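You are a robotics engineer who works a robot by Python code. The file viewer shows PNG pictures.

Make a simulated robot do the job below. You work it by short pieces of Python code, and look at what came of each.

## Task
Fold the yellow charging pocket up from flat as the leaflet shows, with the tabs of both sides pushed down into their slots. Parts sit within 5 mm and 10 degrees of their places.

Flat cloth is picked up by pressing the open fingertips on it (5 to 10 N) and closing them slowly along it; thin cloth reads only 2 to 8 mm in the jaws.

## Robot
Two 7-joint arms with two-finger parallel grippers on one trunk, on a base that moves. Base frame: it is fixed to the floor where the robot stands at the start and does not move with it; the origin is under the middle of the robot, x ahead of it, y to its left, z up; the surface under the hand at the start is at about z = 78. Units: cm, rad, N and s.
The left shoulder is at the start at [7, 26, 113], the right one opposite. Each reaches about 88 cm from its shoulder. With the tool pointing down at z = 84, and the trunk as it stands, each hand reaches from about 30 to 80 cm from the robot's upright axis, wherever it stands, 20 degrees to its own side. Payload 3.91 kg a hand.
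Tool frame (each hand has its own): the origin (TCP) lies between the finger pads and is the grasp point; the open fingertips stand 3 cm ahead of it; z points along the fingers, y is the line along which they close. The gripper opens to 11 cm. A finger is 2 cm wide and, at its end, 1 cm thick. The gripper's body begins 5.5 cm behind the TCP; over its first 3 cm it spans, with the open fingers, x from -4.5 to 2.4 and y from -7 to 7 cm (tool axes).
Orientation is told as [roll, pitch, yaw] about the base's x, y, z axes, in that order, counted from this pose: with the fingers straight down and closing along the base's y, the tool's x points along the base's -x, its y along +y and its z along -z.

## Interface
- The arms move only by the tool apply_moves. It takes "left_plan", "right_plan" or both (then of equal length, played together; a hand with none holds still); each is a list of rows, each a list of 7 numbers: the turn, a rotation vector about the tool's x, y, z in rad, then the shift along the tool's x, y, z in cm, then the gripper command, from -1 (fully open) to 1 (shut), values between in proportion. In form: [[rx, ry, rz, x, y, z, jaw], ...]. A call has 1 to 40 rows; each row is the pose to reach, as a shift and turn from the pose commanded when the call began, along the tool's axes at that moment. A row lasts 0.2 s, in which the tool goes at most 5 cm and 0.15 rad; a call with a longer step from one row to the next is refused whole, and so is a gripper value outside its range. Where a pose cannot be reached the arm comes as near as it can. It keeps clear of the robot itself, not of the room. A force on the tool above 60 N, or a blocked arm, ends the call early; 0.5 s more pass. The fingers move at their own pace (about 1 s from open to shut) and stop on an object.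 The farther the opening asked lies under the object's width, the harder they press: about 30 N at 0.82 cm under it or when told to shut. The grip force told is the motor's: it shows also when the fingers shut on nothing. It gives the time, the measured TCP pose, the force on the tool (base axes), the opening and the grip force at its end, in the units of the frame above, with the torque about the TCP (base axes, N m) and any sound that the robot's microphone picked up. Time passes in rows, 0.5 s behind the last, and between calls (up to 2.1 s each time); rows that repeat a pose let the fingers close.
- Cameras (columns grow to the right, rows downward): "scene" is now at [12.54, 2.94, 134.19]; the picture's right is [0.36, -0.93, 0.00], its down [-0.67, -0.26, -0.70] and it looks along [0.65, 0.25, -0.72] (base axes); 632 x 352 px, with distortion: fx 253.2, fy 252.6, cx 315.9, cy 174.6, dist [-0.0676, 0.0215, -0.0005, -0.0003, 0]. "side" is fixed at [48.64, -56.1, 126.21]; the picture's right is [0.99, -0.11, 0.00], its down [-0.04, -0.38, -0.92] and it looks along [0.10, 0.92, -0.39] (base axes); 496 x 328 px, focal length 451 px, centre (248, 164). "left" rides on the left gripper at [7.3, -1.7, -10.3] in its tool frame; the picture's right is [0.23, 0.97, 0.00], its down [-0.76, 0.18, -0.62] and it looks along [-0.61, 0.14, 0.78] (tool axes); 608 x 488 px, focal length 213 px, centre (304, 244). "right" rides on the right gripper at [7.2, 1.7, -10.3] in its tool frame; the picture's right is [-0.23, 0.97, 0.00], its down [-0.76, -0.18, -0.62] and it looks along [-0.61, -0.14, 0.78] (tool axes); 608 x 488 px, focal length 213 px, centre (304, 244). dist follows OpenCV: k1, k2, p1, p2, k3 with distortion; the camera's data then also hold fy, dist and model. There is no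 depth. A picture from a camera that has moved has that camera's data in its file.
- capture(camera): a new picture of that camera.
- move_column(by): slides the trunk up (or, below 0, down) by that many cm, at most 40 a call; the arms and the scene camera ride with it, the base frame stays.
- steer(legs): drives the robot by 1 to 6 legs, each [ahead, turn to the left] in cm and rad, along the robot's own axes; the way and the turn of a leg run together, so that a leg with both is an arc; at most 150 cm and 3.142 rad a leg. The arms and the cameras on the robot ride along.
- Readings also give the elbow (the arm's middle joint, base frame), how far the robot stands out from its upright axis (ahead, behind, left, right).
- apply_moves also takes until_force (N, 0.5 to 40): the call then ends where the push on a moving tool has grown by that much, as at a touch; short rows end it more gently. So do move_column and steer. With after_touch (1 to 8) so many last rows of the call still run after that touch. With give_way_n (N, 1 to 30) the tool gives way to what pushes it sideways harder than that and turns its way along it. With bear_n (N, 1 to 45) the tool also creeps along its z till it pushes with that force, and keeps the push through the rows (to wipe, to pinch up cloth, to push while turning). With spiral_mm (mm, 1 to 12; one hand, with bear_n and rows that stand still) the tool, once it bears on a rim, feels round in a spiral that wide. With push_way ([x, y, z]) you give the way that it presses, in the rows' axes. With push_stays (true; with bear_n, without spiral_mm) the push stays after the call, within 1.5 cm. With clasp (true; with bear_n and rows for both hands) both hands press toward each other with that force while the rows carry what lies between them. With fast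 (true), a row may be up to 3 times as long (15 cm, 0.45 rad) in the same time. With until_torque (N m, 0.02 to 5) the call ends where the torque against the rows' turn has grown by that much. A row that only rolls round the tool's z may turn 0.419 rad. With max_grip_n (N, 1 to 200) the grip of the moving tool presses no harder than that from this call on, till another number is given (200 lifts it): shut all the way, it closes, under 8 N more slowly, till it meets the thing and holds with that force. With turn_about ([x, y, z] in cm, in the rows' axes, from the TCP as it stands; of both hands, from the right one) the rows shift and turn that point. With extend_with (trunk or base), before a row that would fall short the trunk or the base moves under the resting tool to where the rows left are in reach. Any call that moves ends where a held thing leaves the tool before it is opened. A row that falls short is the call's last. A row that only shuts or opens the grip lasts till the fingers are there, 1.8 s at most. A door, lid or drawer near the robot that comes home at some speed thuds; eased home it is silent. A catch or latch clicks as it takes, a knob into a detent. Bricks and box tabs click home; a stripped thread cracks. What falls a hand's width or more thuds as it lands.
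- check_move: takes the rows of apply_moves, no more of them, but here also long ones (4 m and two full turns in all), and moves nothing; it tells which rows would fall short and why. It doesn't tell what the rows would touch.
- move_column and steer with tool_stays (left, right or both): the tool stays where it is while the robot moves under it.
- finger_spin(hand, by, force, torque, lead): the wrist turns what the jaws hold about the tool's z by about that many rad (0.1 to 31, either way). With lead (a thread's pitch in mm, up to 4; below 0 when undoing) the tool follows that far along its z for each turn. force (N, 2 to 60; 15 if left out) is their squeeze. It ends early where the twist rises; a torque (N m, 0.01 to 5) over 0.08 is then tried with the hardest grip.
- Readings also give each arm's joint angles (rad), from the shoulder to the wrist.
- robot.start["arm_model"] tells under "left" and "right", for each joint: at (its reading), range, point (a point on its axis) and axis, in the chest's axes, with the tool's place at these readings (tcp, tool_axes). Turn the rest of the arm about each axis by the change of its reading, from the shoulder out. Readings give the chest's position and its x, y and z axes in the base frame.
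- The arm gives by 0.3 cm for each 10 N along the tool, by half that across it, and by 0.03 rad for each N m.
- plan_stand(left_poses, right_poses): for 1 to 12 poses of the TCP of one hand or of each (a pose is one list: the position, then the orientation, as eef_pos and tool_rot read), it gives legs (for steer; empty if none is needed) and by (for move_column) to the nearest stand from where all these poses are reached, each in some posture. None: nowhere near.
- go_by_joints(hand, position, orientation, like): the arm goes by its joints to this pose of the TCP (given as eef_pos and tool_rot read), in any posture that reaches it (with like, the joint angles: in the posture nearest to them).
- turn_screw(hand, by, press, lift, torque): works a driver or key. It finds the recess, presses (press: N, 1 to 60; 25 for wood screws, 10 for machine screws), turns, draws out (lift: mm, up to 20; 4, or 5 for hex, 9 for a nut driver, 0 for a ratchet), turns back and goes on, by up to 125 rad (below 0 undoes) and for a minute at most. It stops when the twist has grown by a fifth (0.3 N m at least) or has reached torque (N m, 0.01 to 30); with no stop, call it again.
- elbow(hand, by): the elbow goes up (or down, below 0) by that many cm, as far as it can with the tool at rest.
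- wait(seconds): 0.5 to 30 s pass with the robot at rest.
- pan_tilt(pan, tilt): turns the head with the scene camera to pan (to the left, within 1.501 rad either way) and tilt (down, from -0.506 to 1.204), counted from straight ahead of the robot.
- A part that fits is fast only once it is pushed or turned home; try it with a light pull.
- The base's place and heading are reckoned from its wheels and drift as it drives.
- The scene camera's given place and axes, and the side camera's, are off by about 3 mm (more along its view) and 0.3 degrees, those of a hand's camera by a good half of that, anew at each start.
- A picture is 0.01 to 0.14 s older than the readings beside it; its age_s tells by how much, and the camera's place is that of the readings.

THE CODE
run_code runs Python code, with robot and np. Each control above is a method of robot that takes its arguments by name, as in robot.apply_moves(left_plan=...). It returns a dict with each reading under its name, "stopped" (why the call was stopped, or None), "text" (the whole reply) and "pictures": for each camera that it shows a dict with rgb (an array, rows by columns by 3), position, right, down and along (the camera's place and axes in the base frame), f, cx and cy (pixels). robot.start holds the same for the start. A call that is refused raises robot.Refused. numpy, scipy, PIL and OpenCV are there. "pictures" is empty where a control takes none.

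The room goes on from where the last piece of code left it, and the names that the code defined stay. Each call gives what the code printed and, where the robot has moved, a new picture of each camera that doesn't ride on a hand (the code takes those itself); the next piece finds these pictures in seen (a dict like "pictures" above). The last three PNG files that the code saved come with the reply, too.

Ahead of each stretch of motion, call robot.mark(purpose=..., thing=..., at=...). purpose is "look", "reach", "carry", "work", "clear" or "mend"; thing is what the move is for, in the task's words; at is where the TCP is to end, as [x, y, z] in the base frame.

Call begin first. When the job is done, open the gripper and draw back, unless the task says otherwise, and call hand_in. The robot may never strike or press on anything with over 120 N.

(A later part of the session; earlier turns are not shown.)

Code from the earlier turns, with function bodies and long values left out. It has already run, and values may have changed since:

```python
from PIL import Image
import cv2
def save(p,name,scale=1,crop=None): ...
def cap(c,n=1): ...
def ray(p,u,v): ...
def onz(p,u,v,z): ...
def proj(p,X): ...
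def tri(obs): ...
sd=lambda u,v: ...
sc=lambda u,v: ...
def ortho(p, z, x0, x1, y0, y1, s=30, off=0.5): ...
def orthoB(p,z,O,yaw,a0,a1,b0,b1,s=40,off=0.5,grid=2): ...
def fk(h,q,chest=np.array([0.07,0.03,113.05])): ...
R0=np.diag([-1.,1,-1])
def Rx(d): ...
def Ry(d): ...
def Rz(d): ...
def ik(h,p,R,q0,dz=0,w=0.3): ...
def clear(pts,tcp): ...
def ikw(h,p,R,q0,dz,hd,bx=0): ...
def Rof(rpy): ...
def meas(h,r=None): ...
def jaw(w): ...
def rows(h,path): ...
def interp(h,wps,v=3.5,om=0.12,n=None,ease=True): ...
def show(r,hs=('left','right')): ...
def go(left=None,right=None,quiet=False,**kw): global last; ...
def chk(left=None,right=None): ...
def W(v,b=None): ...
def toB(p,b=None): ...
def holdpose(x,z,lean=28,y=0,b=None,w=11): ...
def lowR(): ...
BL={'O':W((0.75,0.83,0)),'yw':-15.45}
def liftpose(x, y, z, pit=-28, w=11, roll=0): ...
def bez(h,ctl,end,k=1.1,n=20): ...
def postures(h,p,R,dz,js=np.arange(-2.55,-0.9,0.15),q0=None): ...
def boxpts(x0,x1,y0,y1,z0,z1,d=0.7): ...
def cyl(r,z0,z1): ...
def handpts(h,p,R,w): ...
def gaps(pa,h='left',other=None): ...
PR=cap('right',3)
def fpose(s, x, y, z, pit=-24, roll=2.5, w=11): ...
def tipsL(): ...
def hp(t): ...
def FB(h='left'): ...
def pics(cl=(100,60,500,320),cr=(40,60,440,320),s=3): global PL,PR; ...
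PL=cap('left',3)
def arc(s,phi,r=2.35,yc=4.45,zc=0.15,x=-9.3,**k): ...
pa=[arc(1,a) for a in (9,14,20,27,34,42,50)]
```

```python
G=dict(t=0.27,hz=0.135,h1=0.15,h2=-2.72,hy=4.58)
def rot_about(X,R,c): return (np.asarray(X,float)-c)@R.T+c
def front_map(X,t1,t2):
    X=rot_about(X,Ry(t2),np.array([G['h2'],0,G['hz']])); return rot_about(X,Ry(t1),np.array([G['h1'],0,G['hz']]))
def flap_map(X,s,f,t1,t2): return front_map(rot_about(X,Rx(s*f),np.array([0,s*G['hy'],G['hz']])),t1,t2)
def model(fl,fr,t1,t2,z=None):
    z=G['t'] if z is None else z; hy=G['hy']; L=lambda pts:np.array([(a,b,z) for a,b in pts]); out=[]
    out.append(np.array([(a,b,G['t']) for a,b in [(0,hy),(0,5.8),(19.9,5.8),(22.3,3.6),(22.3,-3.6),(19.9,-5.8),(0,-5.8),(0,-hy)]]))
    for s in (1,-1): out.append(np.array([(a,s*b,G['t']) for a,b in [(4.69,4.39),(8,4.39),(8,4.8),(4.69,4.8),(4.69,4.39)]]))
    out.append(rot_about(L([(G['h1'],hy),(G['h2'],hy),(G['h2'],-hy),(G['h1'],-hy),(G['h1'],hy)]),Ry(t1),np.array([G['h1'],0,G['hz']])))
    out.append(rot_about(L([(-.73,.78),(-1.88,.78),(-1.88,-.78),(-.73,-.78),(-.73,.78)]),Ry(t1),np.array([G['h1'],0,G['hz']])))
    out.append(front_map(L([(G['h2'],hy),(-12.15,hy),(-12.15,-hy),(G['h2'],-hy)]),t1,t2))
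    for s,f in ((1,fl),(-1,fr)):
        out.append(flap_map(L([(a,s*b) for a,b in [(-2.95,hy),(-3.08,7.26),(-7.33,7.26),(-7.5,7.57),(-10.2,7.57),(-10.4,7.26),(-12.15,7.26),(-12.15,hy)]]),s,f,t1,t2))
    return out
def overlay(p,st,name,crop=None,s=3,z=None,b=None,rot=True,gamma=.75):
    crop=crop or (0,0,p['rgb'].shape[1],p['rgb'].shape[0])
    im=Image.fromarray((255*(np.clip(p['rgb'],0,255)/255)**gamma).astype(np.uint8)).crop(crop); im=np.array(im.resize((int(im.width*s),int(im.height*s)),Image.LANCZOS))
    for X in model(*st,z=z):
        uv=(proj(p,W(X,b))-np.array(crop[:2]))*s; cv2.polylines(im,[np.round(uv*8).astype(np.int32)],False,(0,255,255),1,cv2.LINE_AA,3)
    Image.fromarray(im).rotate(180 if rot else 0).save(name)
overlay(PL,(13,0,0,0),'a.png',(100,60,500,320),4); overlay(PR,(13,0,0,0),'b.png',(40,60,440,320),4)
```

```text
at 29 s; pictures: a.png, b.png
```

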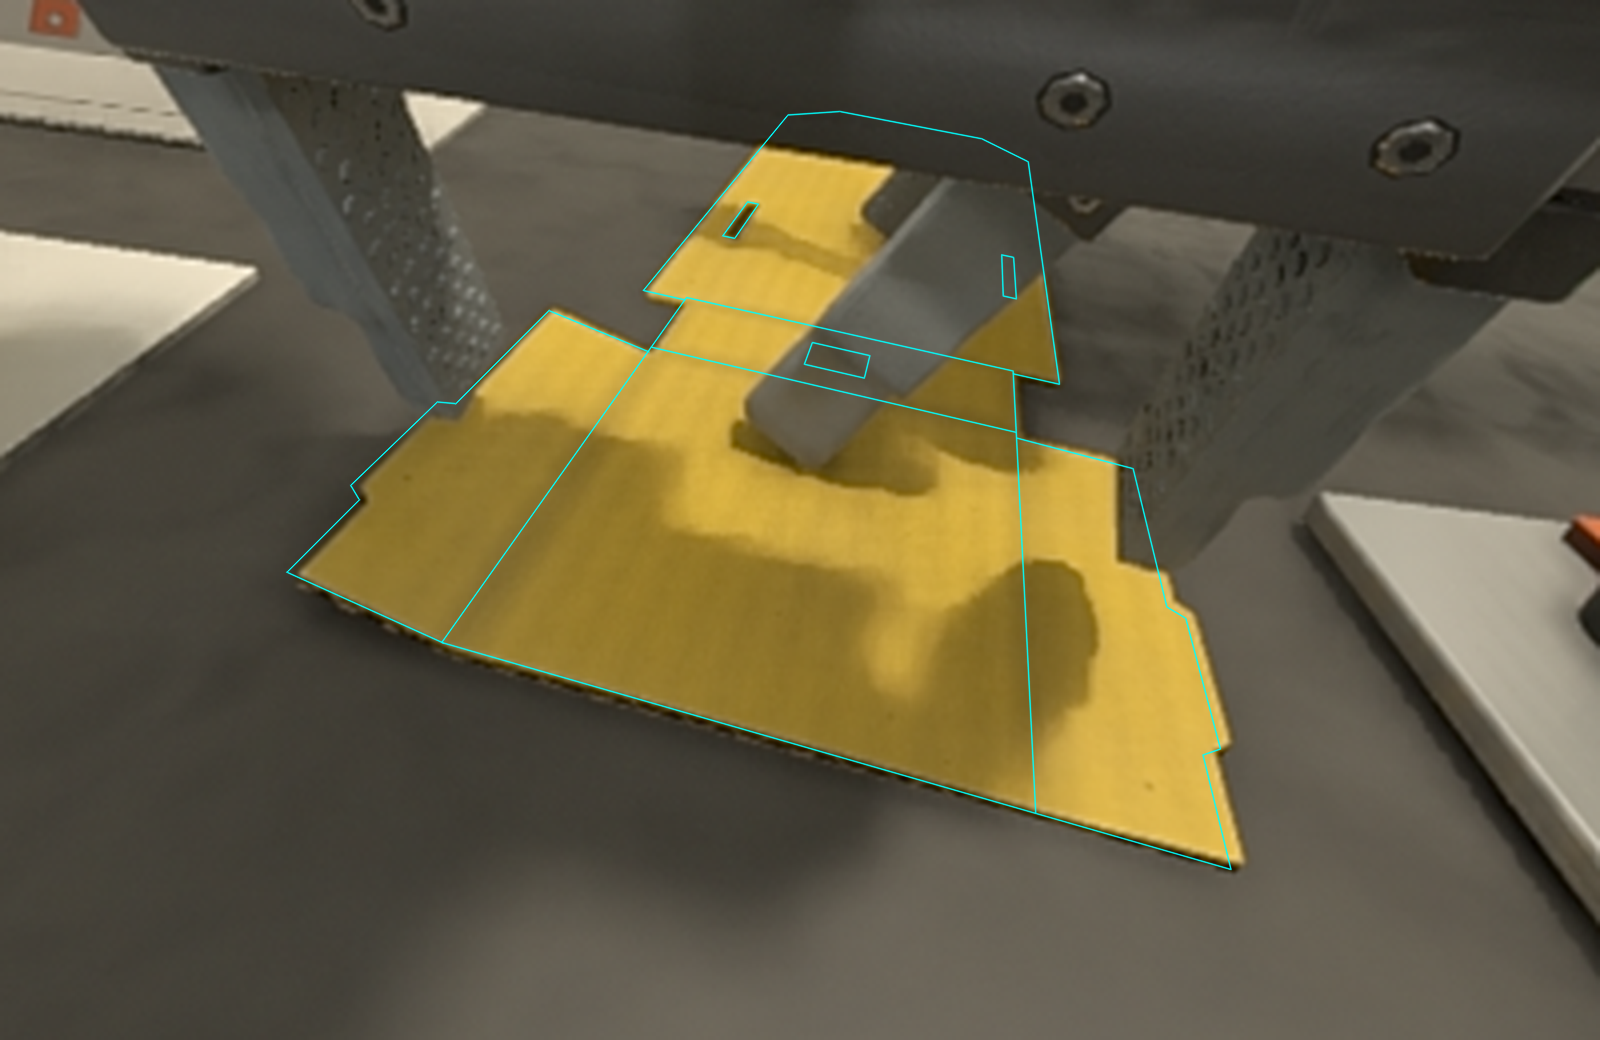

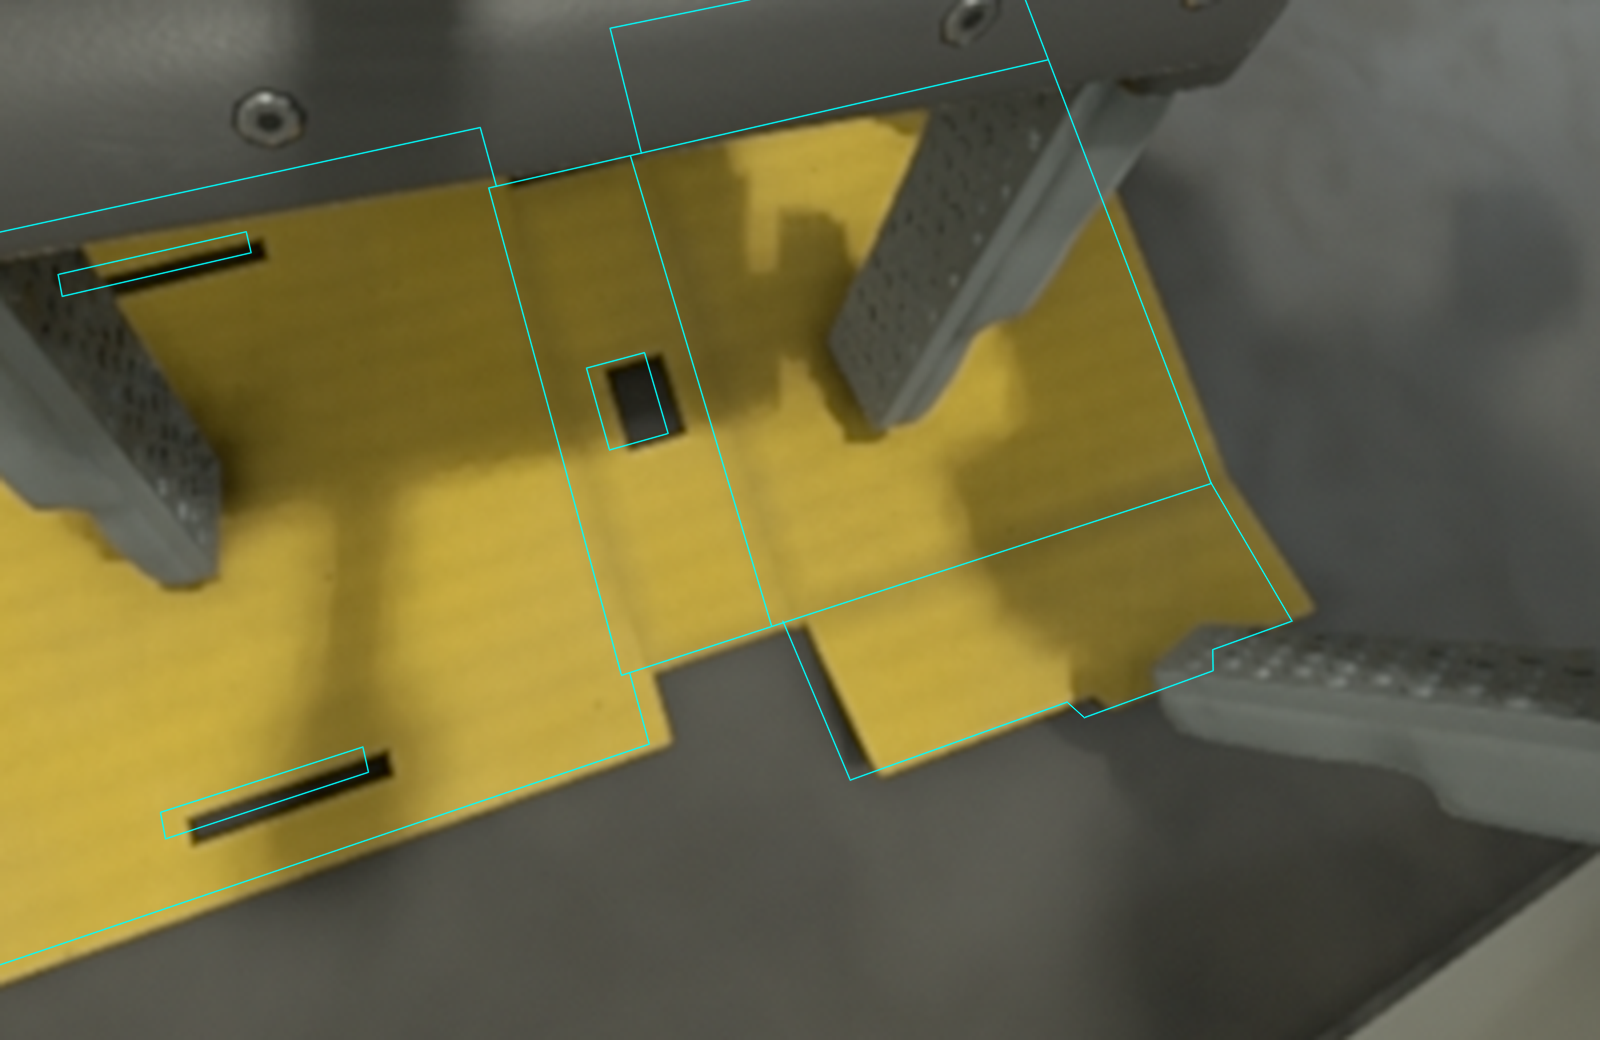

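```python
BL['yw']=-14.7
pts=[(6.7,1.8),(7.55,1.3),(7.75,.6),(7.6,.18),(7.2,.15),(6.95,.22),(6.82,.5),(6.62,.88),(6.25,1.35),(5.75,1.72),(5.15,1.9),(4.55,1.9),(4.05,1.85)]
pa=[fpose(1,-9.3,y,z) for y,z in pts]
robot.mark(purpose='work',thing='left side flap of the charging pocket',at=list(map(float,pa[-1][0])))
go(left=pa); print(tipsL(),FB(),FB('right')); pics()
overlay(PL,(108,0,0,0),'a.png',(100,60,500,320),4)
```

```text
t 32.2 stopped: None
  left [42.64, 14.73, 83.27] [-0.037, -0.422, -0.245] F [1.6, 2.5, 3.0] T [0.24, -0.08, 0.04] w 11.0 g 0.1 q [1.33, 0.442, -2.063, 2.084, -0.942, -0.869, 2.787] elb [40.82, 39.73, 117.1]
  * right_still pressing with 20
  * left joints allow a turn about the tool's z of [5.934, -0.175]
[[-9.26  4.22  1.94]
 [-9.3  -6.78  2.31]] [0.91 2.82 3.  ] [ 1.65 -4.32 20.  ]
at 32 s; pictures: scene, side, b.png, a.png
```

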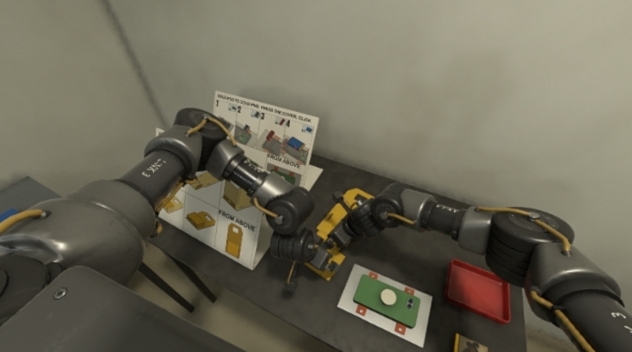

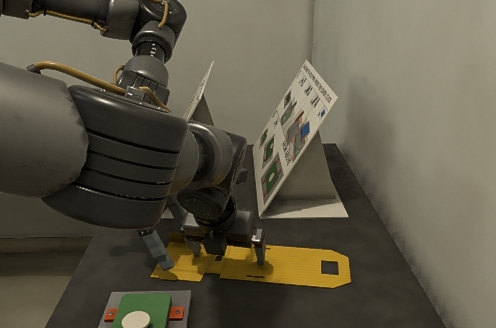

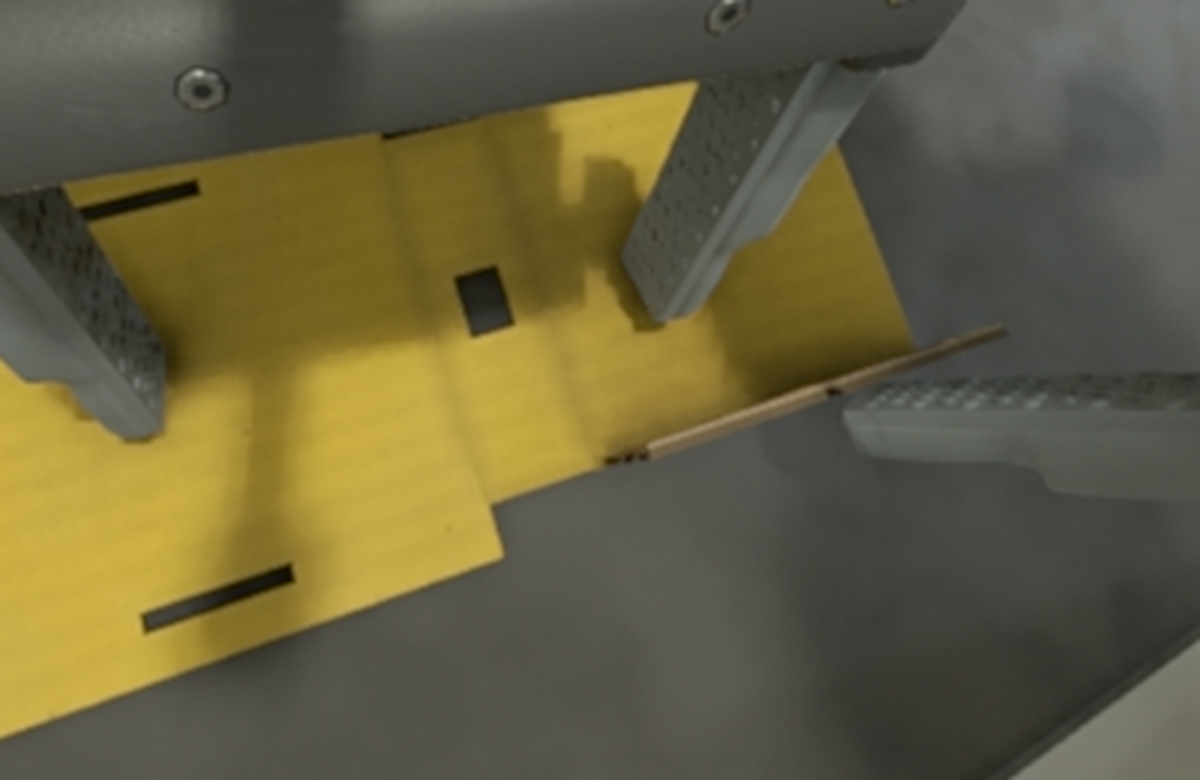

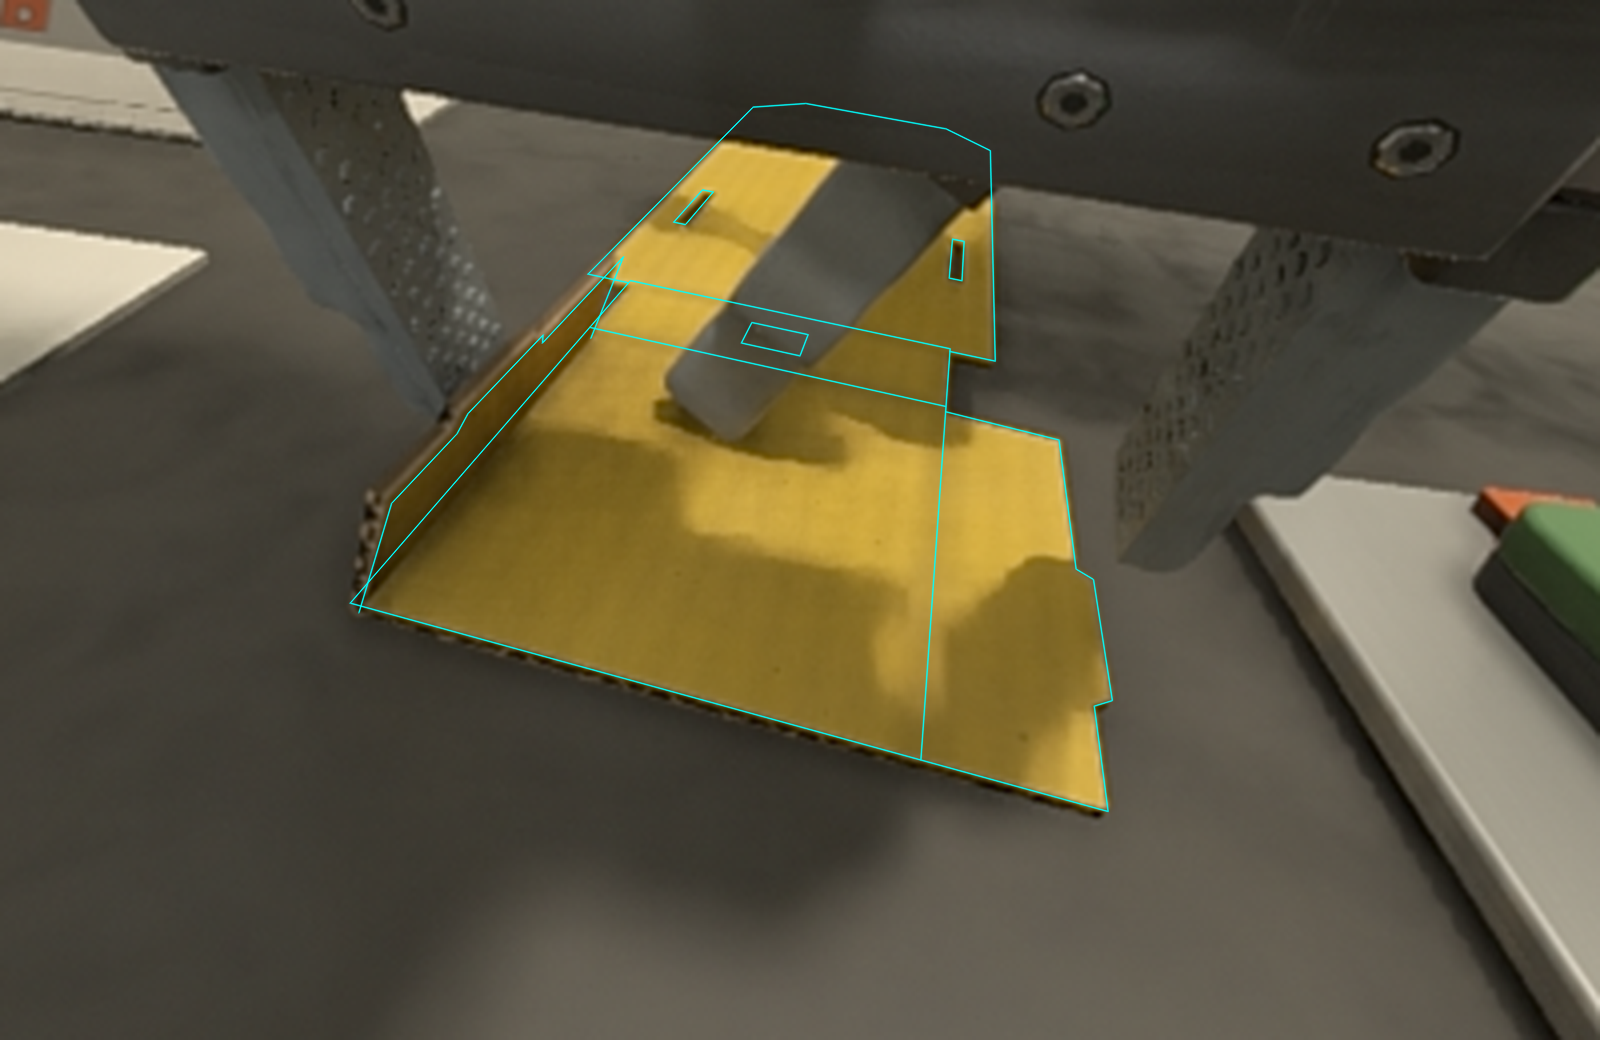

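```python
PL_held,PR_held=PL,PR
def fpose(s,x,y,z,pit=-24,roll=2.5,w=11,yaw=0):
    R=Rz(BL['yw']+yaw)@Rx(-s*roll)@Ry(pit)@R0
    return (W((x,y,z))-R@np.array([1,s*w/2,3.]),R,w)
fr=lambda y,z,w=6.5,x=-9.7:fpose(-1,x,-y,z,roll=5,w=w,yaw=-5)
pa=[fpose(1,-9.3,4.6,2.3),fpose(1,-9.3,5.1,3.1),fpose(1,-9.3,4.9,3.8)]
for t in (.2,.4,.6,.8,1):
    pa.append(fpose(-1,-9.3-.4*t,-6.1-1.8*t,4.28-.9*t,roll=-2.5+7.5*t,w=11-4.5*min(1,1.3*t),yaw=-5*t))
pa+=[fr(8.0,2.8),fr(8.0,2.2)]
t=robot.check_move(left_plan=rows('left',pa+[fr(8,-.2),fr(6.8,0),fr(4,1.9)]))['text']; print(t); gaps(pa+[fr(8,-.2),fr(6.8,0),fr(4,1.9)])
if 'short' not in t:
    robot.mark(purpose='reach',thing='right side flap of the charging pocket',at=list(map(float,fr(7.8,0)[0])))
    go(left=pa); print(tipsL(),FB(),FB('right')); pics()
    overlay(PL,(90,0,0,0),'a.png',(100,60,500,320),4)
```

```text
left hand would fall short: row 8 (row 8: joint 5, 7 at its end (1 is at the shoulder); short by 0.5 cm and 0.035 rad; another posture of the arm reaches the last pose; with extend_with the robot looks for a place from which the rows are in reach)
stand/other hand/table
 [[ 7.23  6.67  6.78  8.24  9.33 10.42 11.42 11.93 12.02 12.02 11.99 10.8   8.05]
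 [ 1.78  1.99  1.9   1.89  1.67  0.66  0.56  0.49  0.49  0.46  0.99  1.09  1.66]
 [ 2.26  3.06  3.76  3.91  3.91  3.71  3.5   3.29  2.71  2.11 -0.29 -0.09  1.81]]
at 32 s; pictures: scene, side
```

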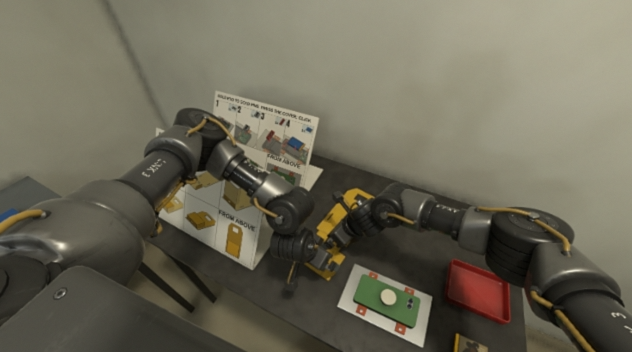

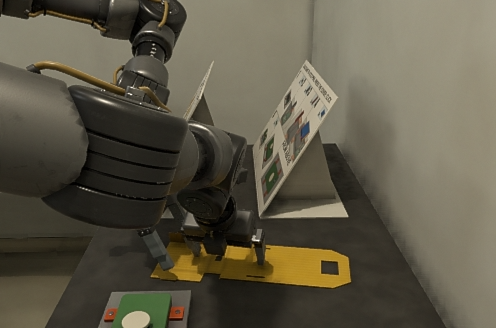

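```python
def mk(X,YW,PIT,WD):
    fr=lambda y,z:fpose(-1,X,-y,z,roll=4.5,w=WD,yaw=YW,pit=PIT)
    pa=[fpose(1,-9.4,4.6,2.3),fpose(1,-9.6,5.1,3.0),fpose(1,-9.9,4.9,3.6,yaw=YW*.3)]
    for t in (.2,.4,.6,.8,1):
        pa.append(fpose(-1,-10.5+(X+10.5)*min(1,1.5*t),-6.1-1.6*t,4.08-1.1*t,roll=-2.5+7*t,w=11-(11-WD)*min(1,1.3*t),yaw=YW*min(1,.3+t),pit=-24+(PIT+24)*t))
    pa+=[fr(7.8,2.2),fr(7.8,1.6)]
    return fr,pa
for a in [(-11.4,-7,-24,7),(-11.4,-7,-22,7),(-11.4,-10,-24,7)]:
    fr,pa=mk(*a); ex=[fr(7.8,-.2),fr(6.6,0),fr(4,1.9)]
    print(a); chk(left=pa+ex); gaps(pa+ex)
```

```text
(-11.4, -7, -24, 7)
every row is in reach
stand/other hand/table
 [[ 7.19  6.57  6.5   7.84  8.77  9.7  10.6  11.11 11.18 11.17 11.12  9.94  7.4 ]
 [ 1.88  2.23  2.77  3.04  2.43  2.    1.95  1.92  1.91  1.91  2.3   2.49  2.86]
 [ 2.26  2.96  3.56  3.65  3.63  3.39  3.15  2.9   2.12  1.52 -0.28 -0.08  1.82]]
(-11.4, -7, -22, 7)
every row is in reach
stand/other hand/table
 [[ 7.19  6.57  6.5   7.85  8.79  9.74 10.65 11.18 11.27 11.26 11.22 10.03  7.49]
 [ 1.88  2.23  2.77  2.97  2.41  1.99  1.93  1.89  1.89  1.88  2.27  2.46  2.85]
 [ 2.26  2.96  3.56  3.65  3.63  3.39  3.15  2.9   2.12  1.52 -0.28 -0.08  1.82]]
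(-11.4, -10, -24, 7)
every row is in reach
stand/other hand/table
 [[ 7.19  6.57  6.46  7.73  8.63  9.54 10.44 10.97 11.04 11.01 10.94  9.76  7.24]
 [ 1.88  2.23  2.88  2.96  2.13  1.63  1.55  1.5   1.5   1.51  1.93  2.14  2.51]
 [ 2.26  2.96  3.56  3.65  3.63  3.39  3.15  2.9   2.12  1.52 -0.28 -0.08  1.82]]
at 32 s; pictures: scene, side
```

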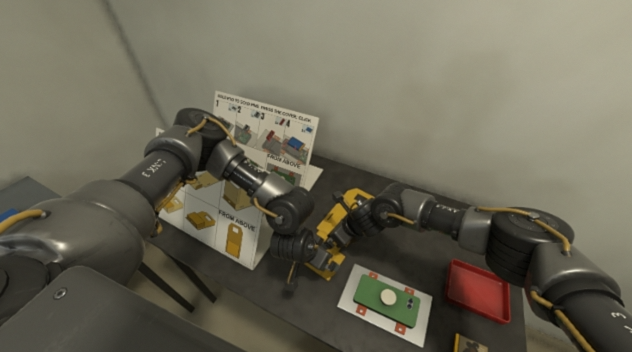

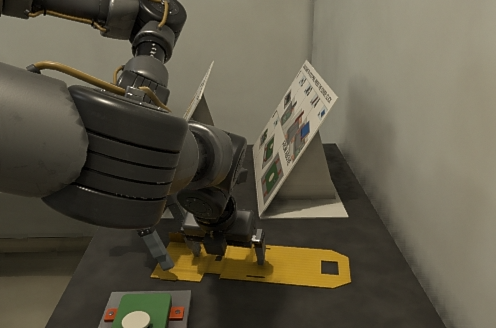

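```python
fr,pa=mk(-11.35,-7,-23,7)
robot.mark(purpose='reach',thing='right side flap of the charging pocket',at=list(map(float,fr(7.8,0)[0])))
go(left=pa); print(tipsL(),FB(),FB('right')); pics()
overlay(PL,(85,0,0,0),'a.png',(130,60,560,320),3.7)
```

```text
t 34.7 stopped: None
  left [40.19, 11.72, 82.93] [0.085, -0.402, -0.409] F [-0.5, 0.4, -1.0] T [0.02, 0.01, -0.01] w 7.01 g 0.1 q [1.204, 0.307, -1.904, 2.086, -1.363, -0.93, 2.965] elb [41.32, 34.56, 112.97]
  * right_still pressing with 20
  * left joints allow a turn about the tool's z of [6.109, 0.0]
[[-10.5   -1.02   2.06]
 [-11.33  -7.96   1.51]] [-0.59  0.26 -1.  ] [ 0.76 -4.45 20.4 ]
at 35 s; pictures: scene, side, b.png, a.png
```

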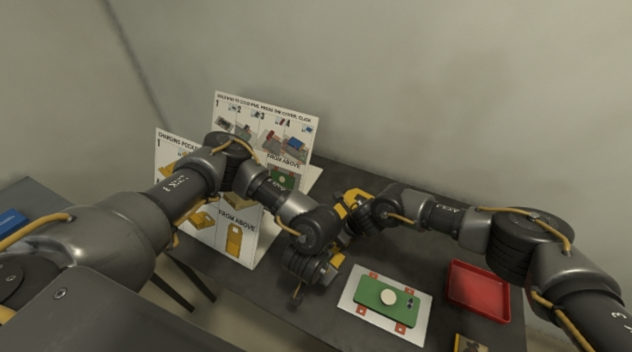

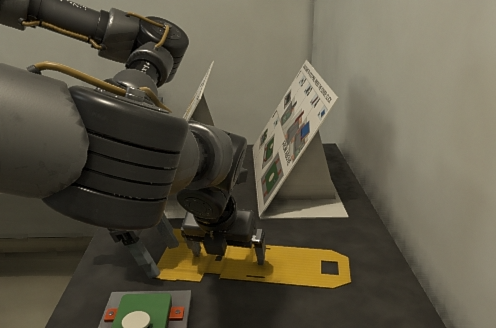

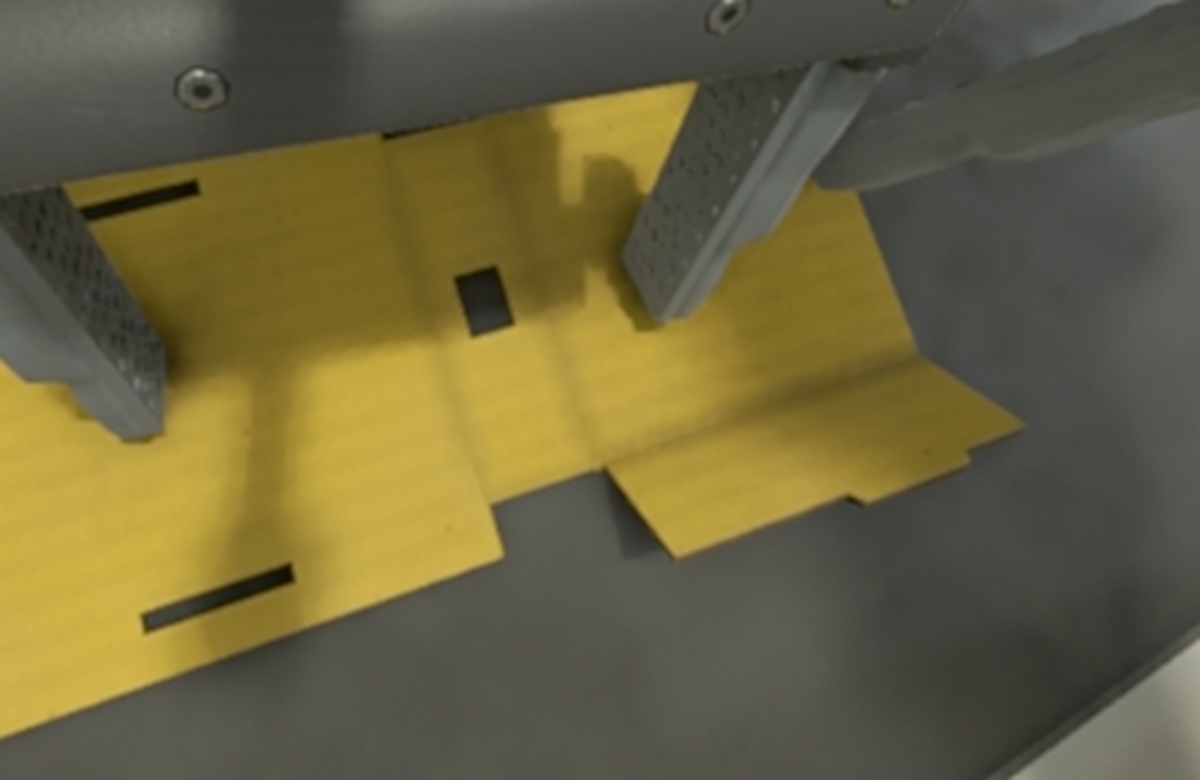

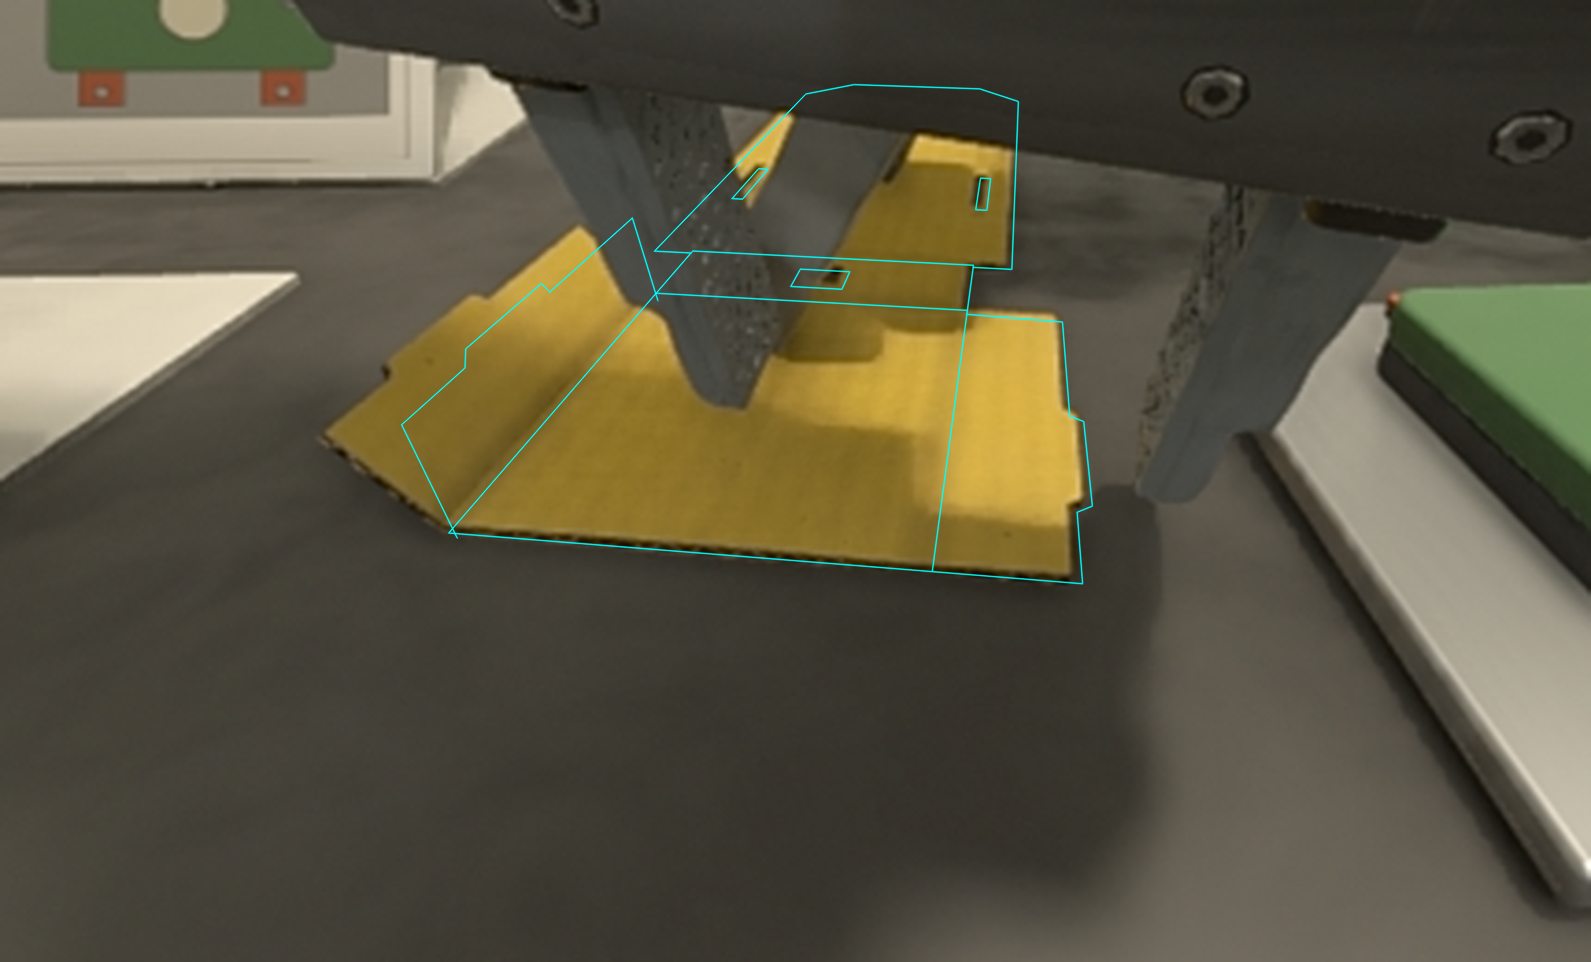

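```python
PR_rest1=PR
pa=[fr(y,z) for y,z in [(7.65,.9),(7.5,.35),(7.35,.05),(7.15,-.05),(6.85,-.07),(6.55,-.05),(6.35,0)]]
robot.mark(purpose='work',thing='right side flap of the charging pocket',at=list(map(float,pa[-1][0])))
go(left=pa); print(tipsL(),FB(),FB('right')); pics((170,140,300,240),(60,130,260,290),8)
```

```text
t 36.5 stopped: None
  left [40.57, 13.04, 81.34] [0.076, -0.405, -0.409] F [-2.1, -4.1, -0.9] T [-0.13, 0.04, -0.02] w 7.11 g 2.4 q [1.208, 0.36, -1.962, 2.056, -1.189, -0.944, 2.808] elb [40.71, 36.52, 113.15]
  * right_still pressing with 20
  * left joints allow a turn about the tool's z of [5.934, -0.175]
[[-10.45   0.37   0.44]
 [-11.31  -6.67  -0.05]] [-0.99 -4.5  -0.9 ] [ 1.14 -0.42 19.5 ]
at 37 s; pictures: scene, side, a.png, b.png
```

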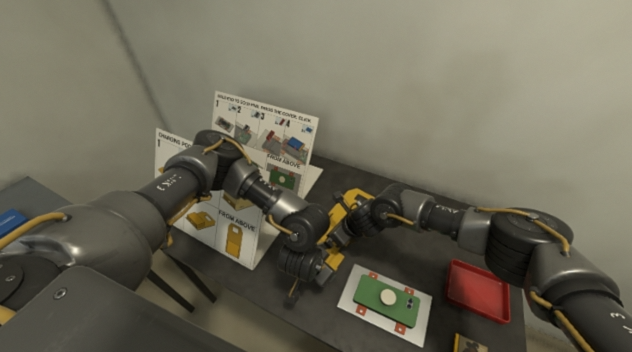

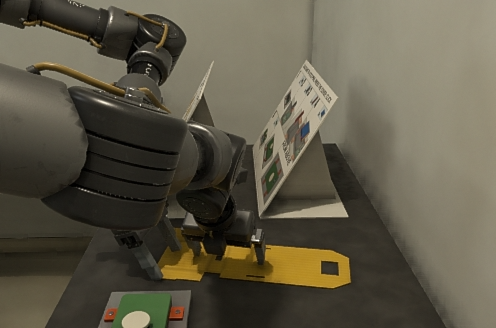

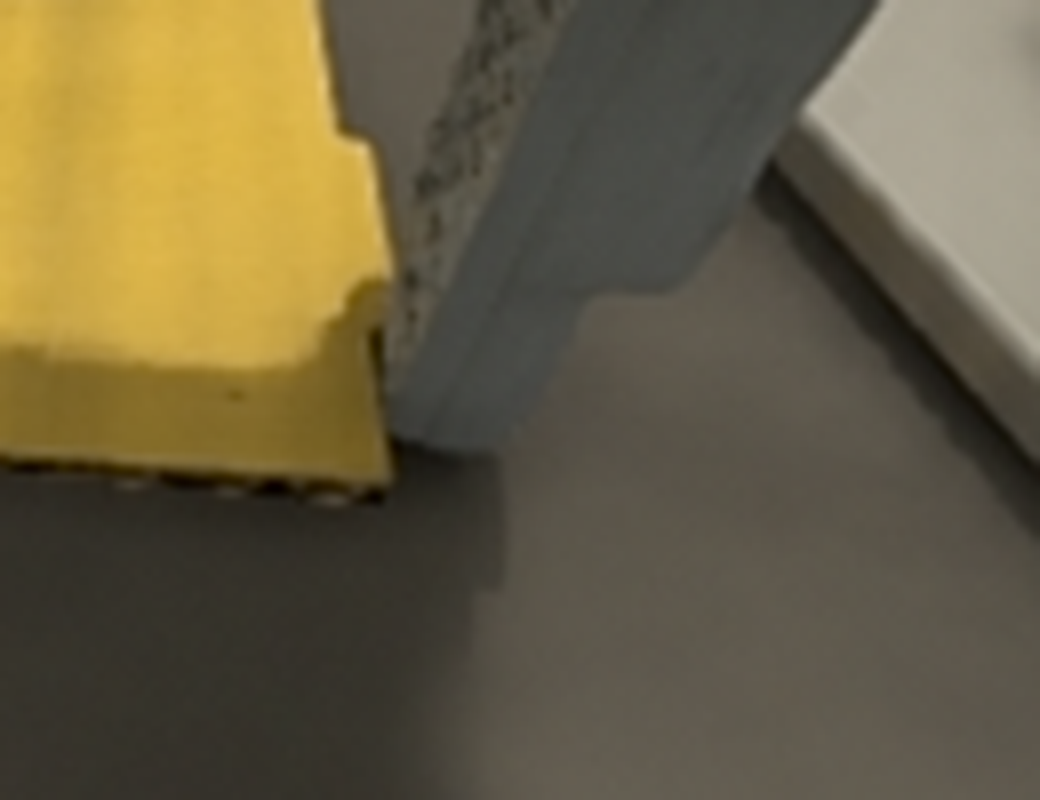

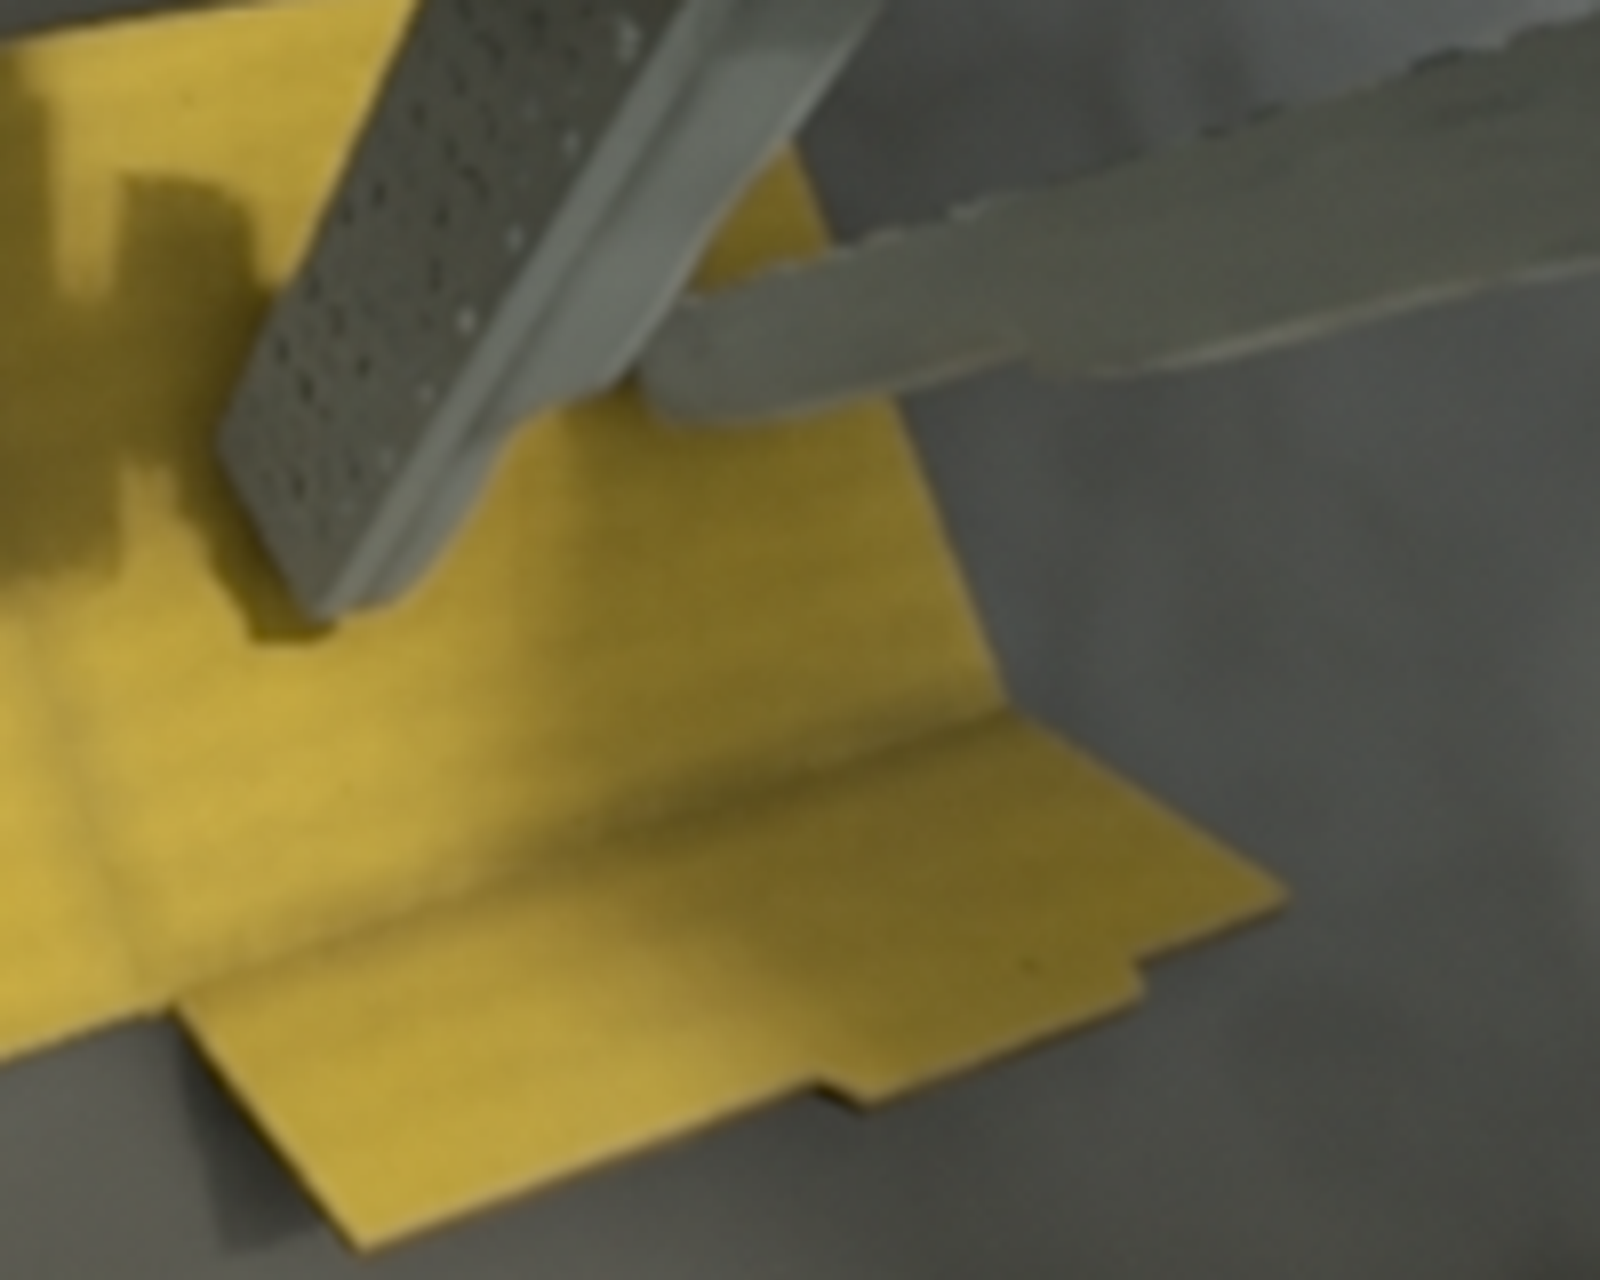

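```python
pa=[fr(6.25,-.15),fr(6.08,-.1)]+[fr(4.0+2.03*np.cos(a),0.15+2.03*np.sin(a)) for a in np.radians([0,6,12,18,24])]
go(left=pa); print(tipsL(),FB(),FB('right')); pics((150,110,450,260),(60,100,330,290),5)
```

```text
t 38.3 stopped: None
  left [40.78, 13.64, 82.34] [0.085, -0.402, -0.41] F [0.2, -0.7, -0.2] T [0.0, 0.03, 0.03] w 7.04 g 0.1 q [1.229, 0.368, -1.958, 2.084, -1.225, -0.932, 2.843] elb [40.89, 37.19, 113.62]
  * right_still pressing with 20
  * left joints allow a turn about the tool's z of [5.934, -0.175]
[[-10.42   1.     1.47]
 [-11.26  -5.97   0.92]] [ 0.37 -0.63 -0.2 ] [-0.78  0.62 20.9 ]
at 38 s; pictures: scene, side, a.png, b.png
```

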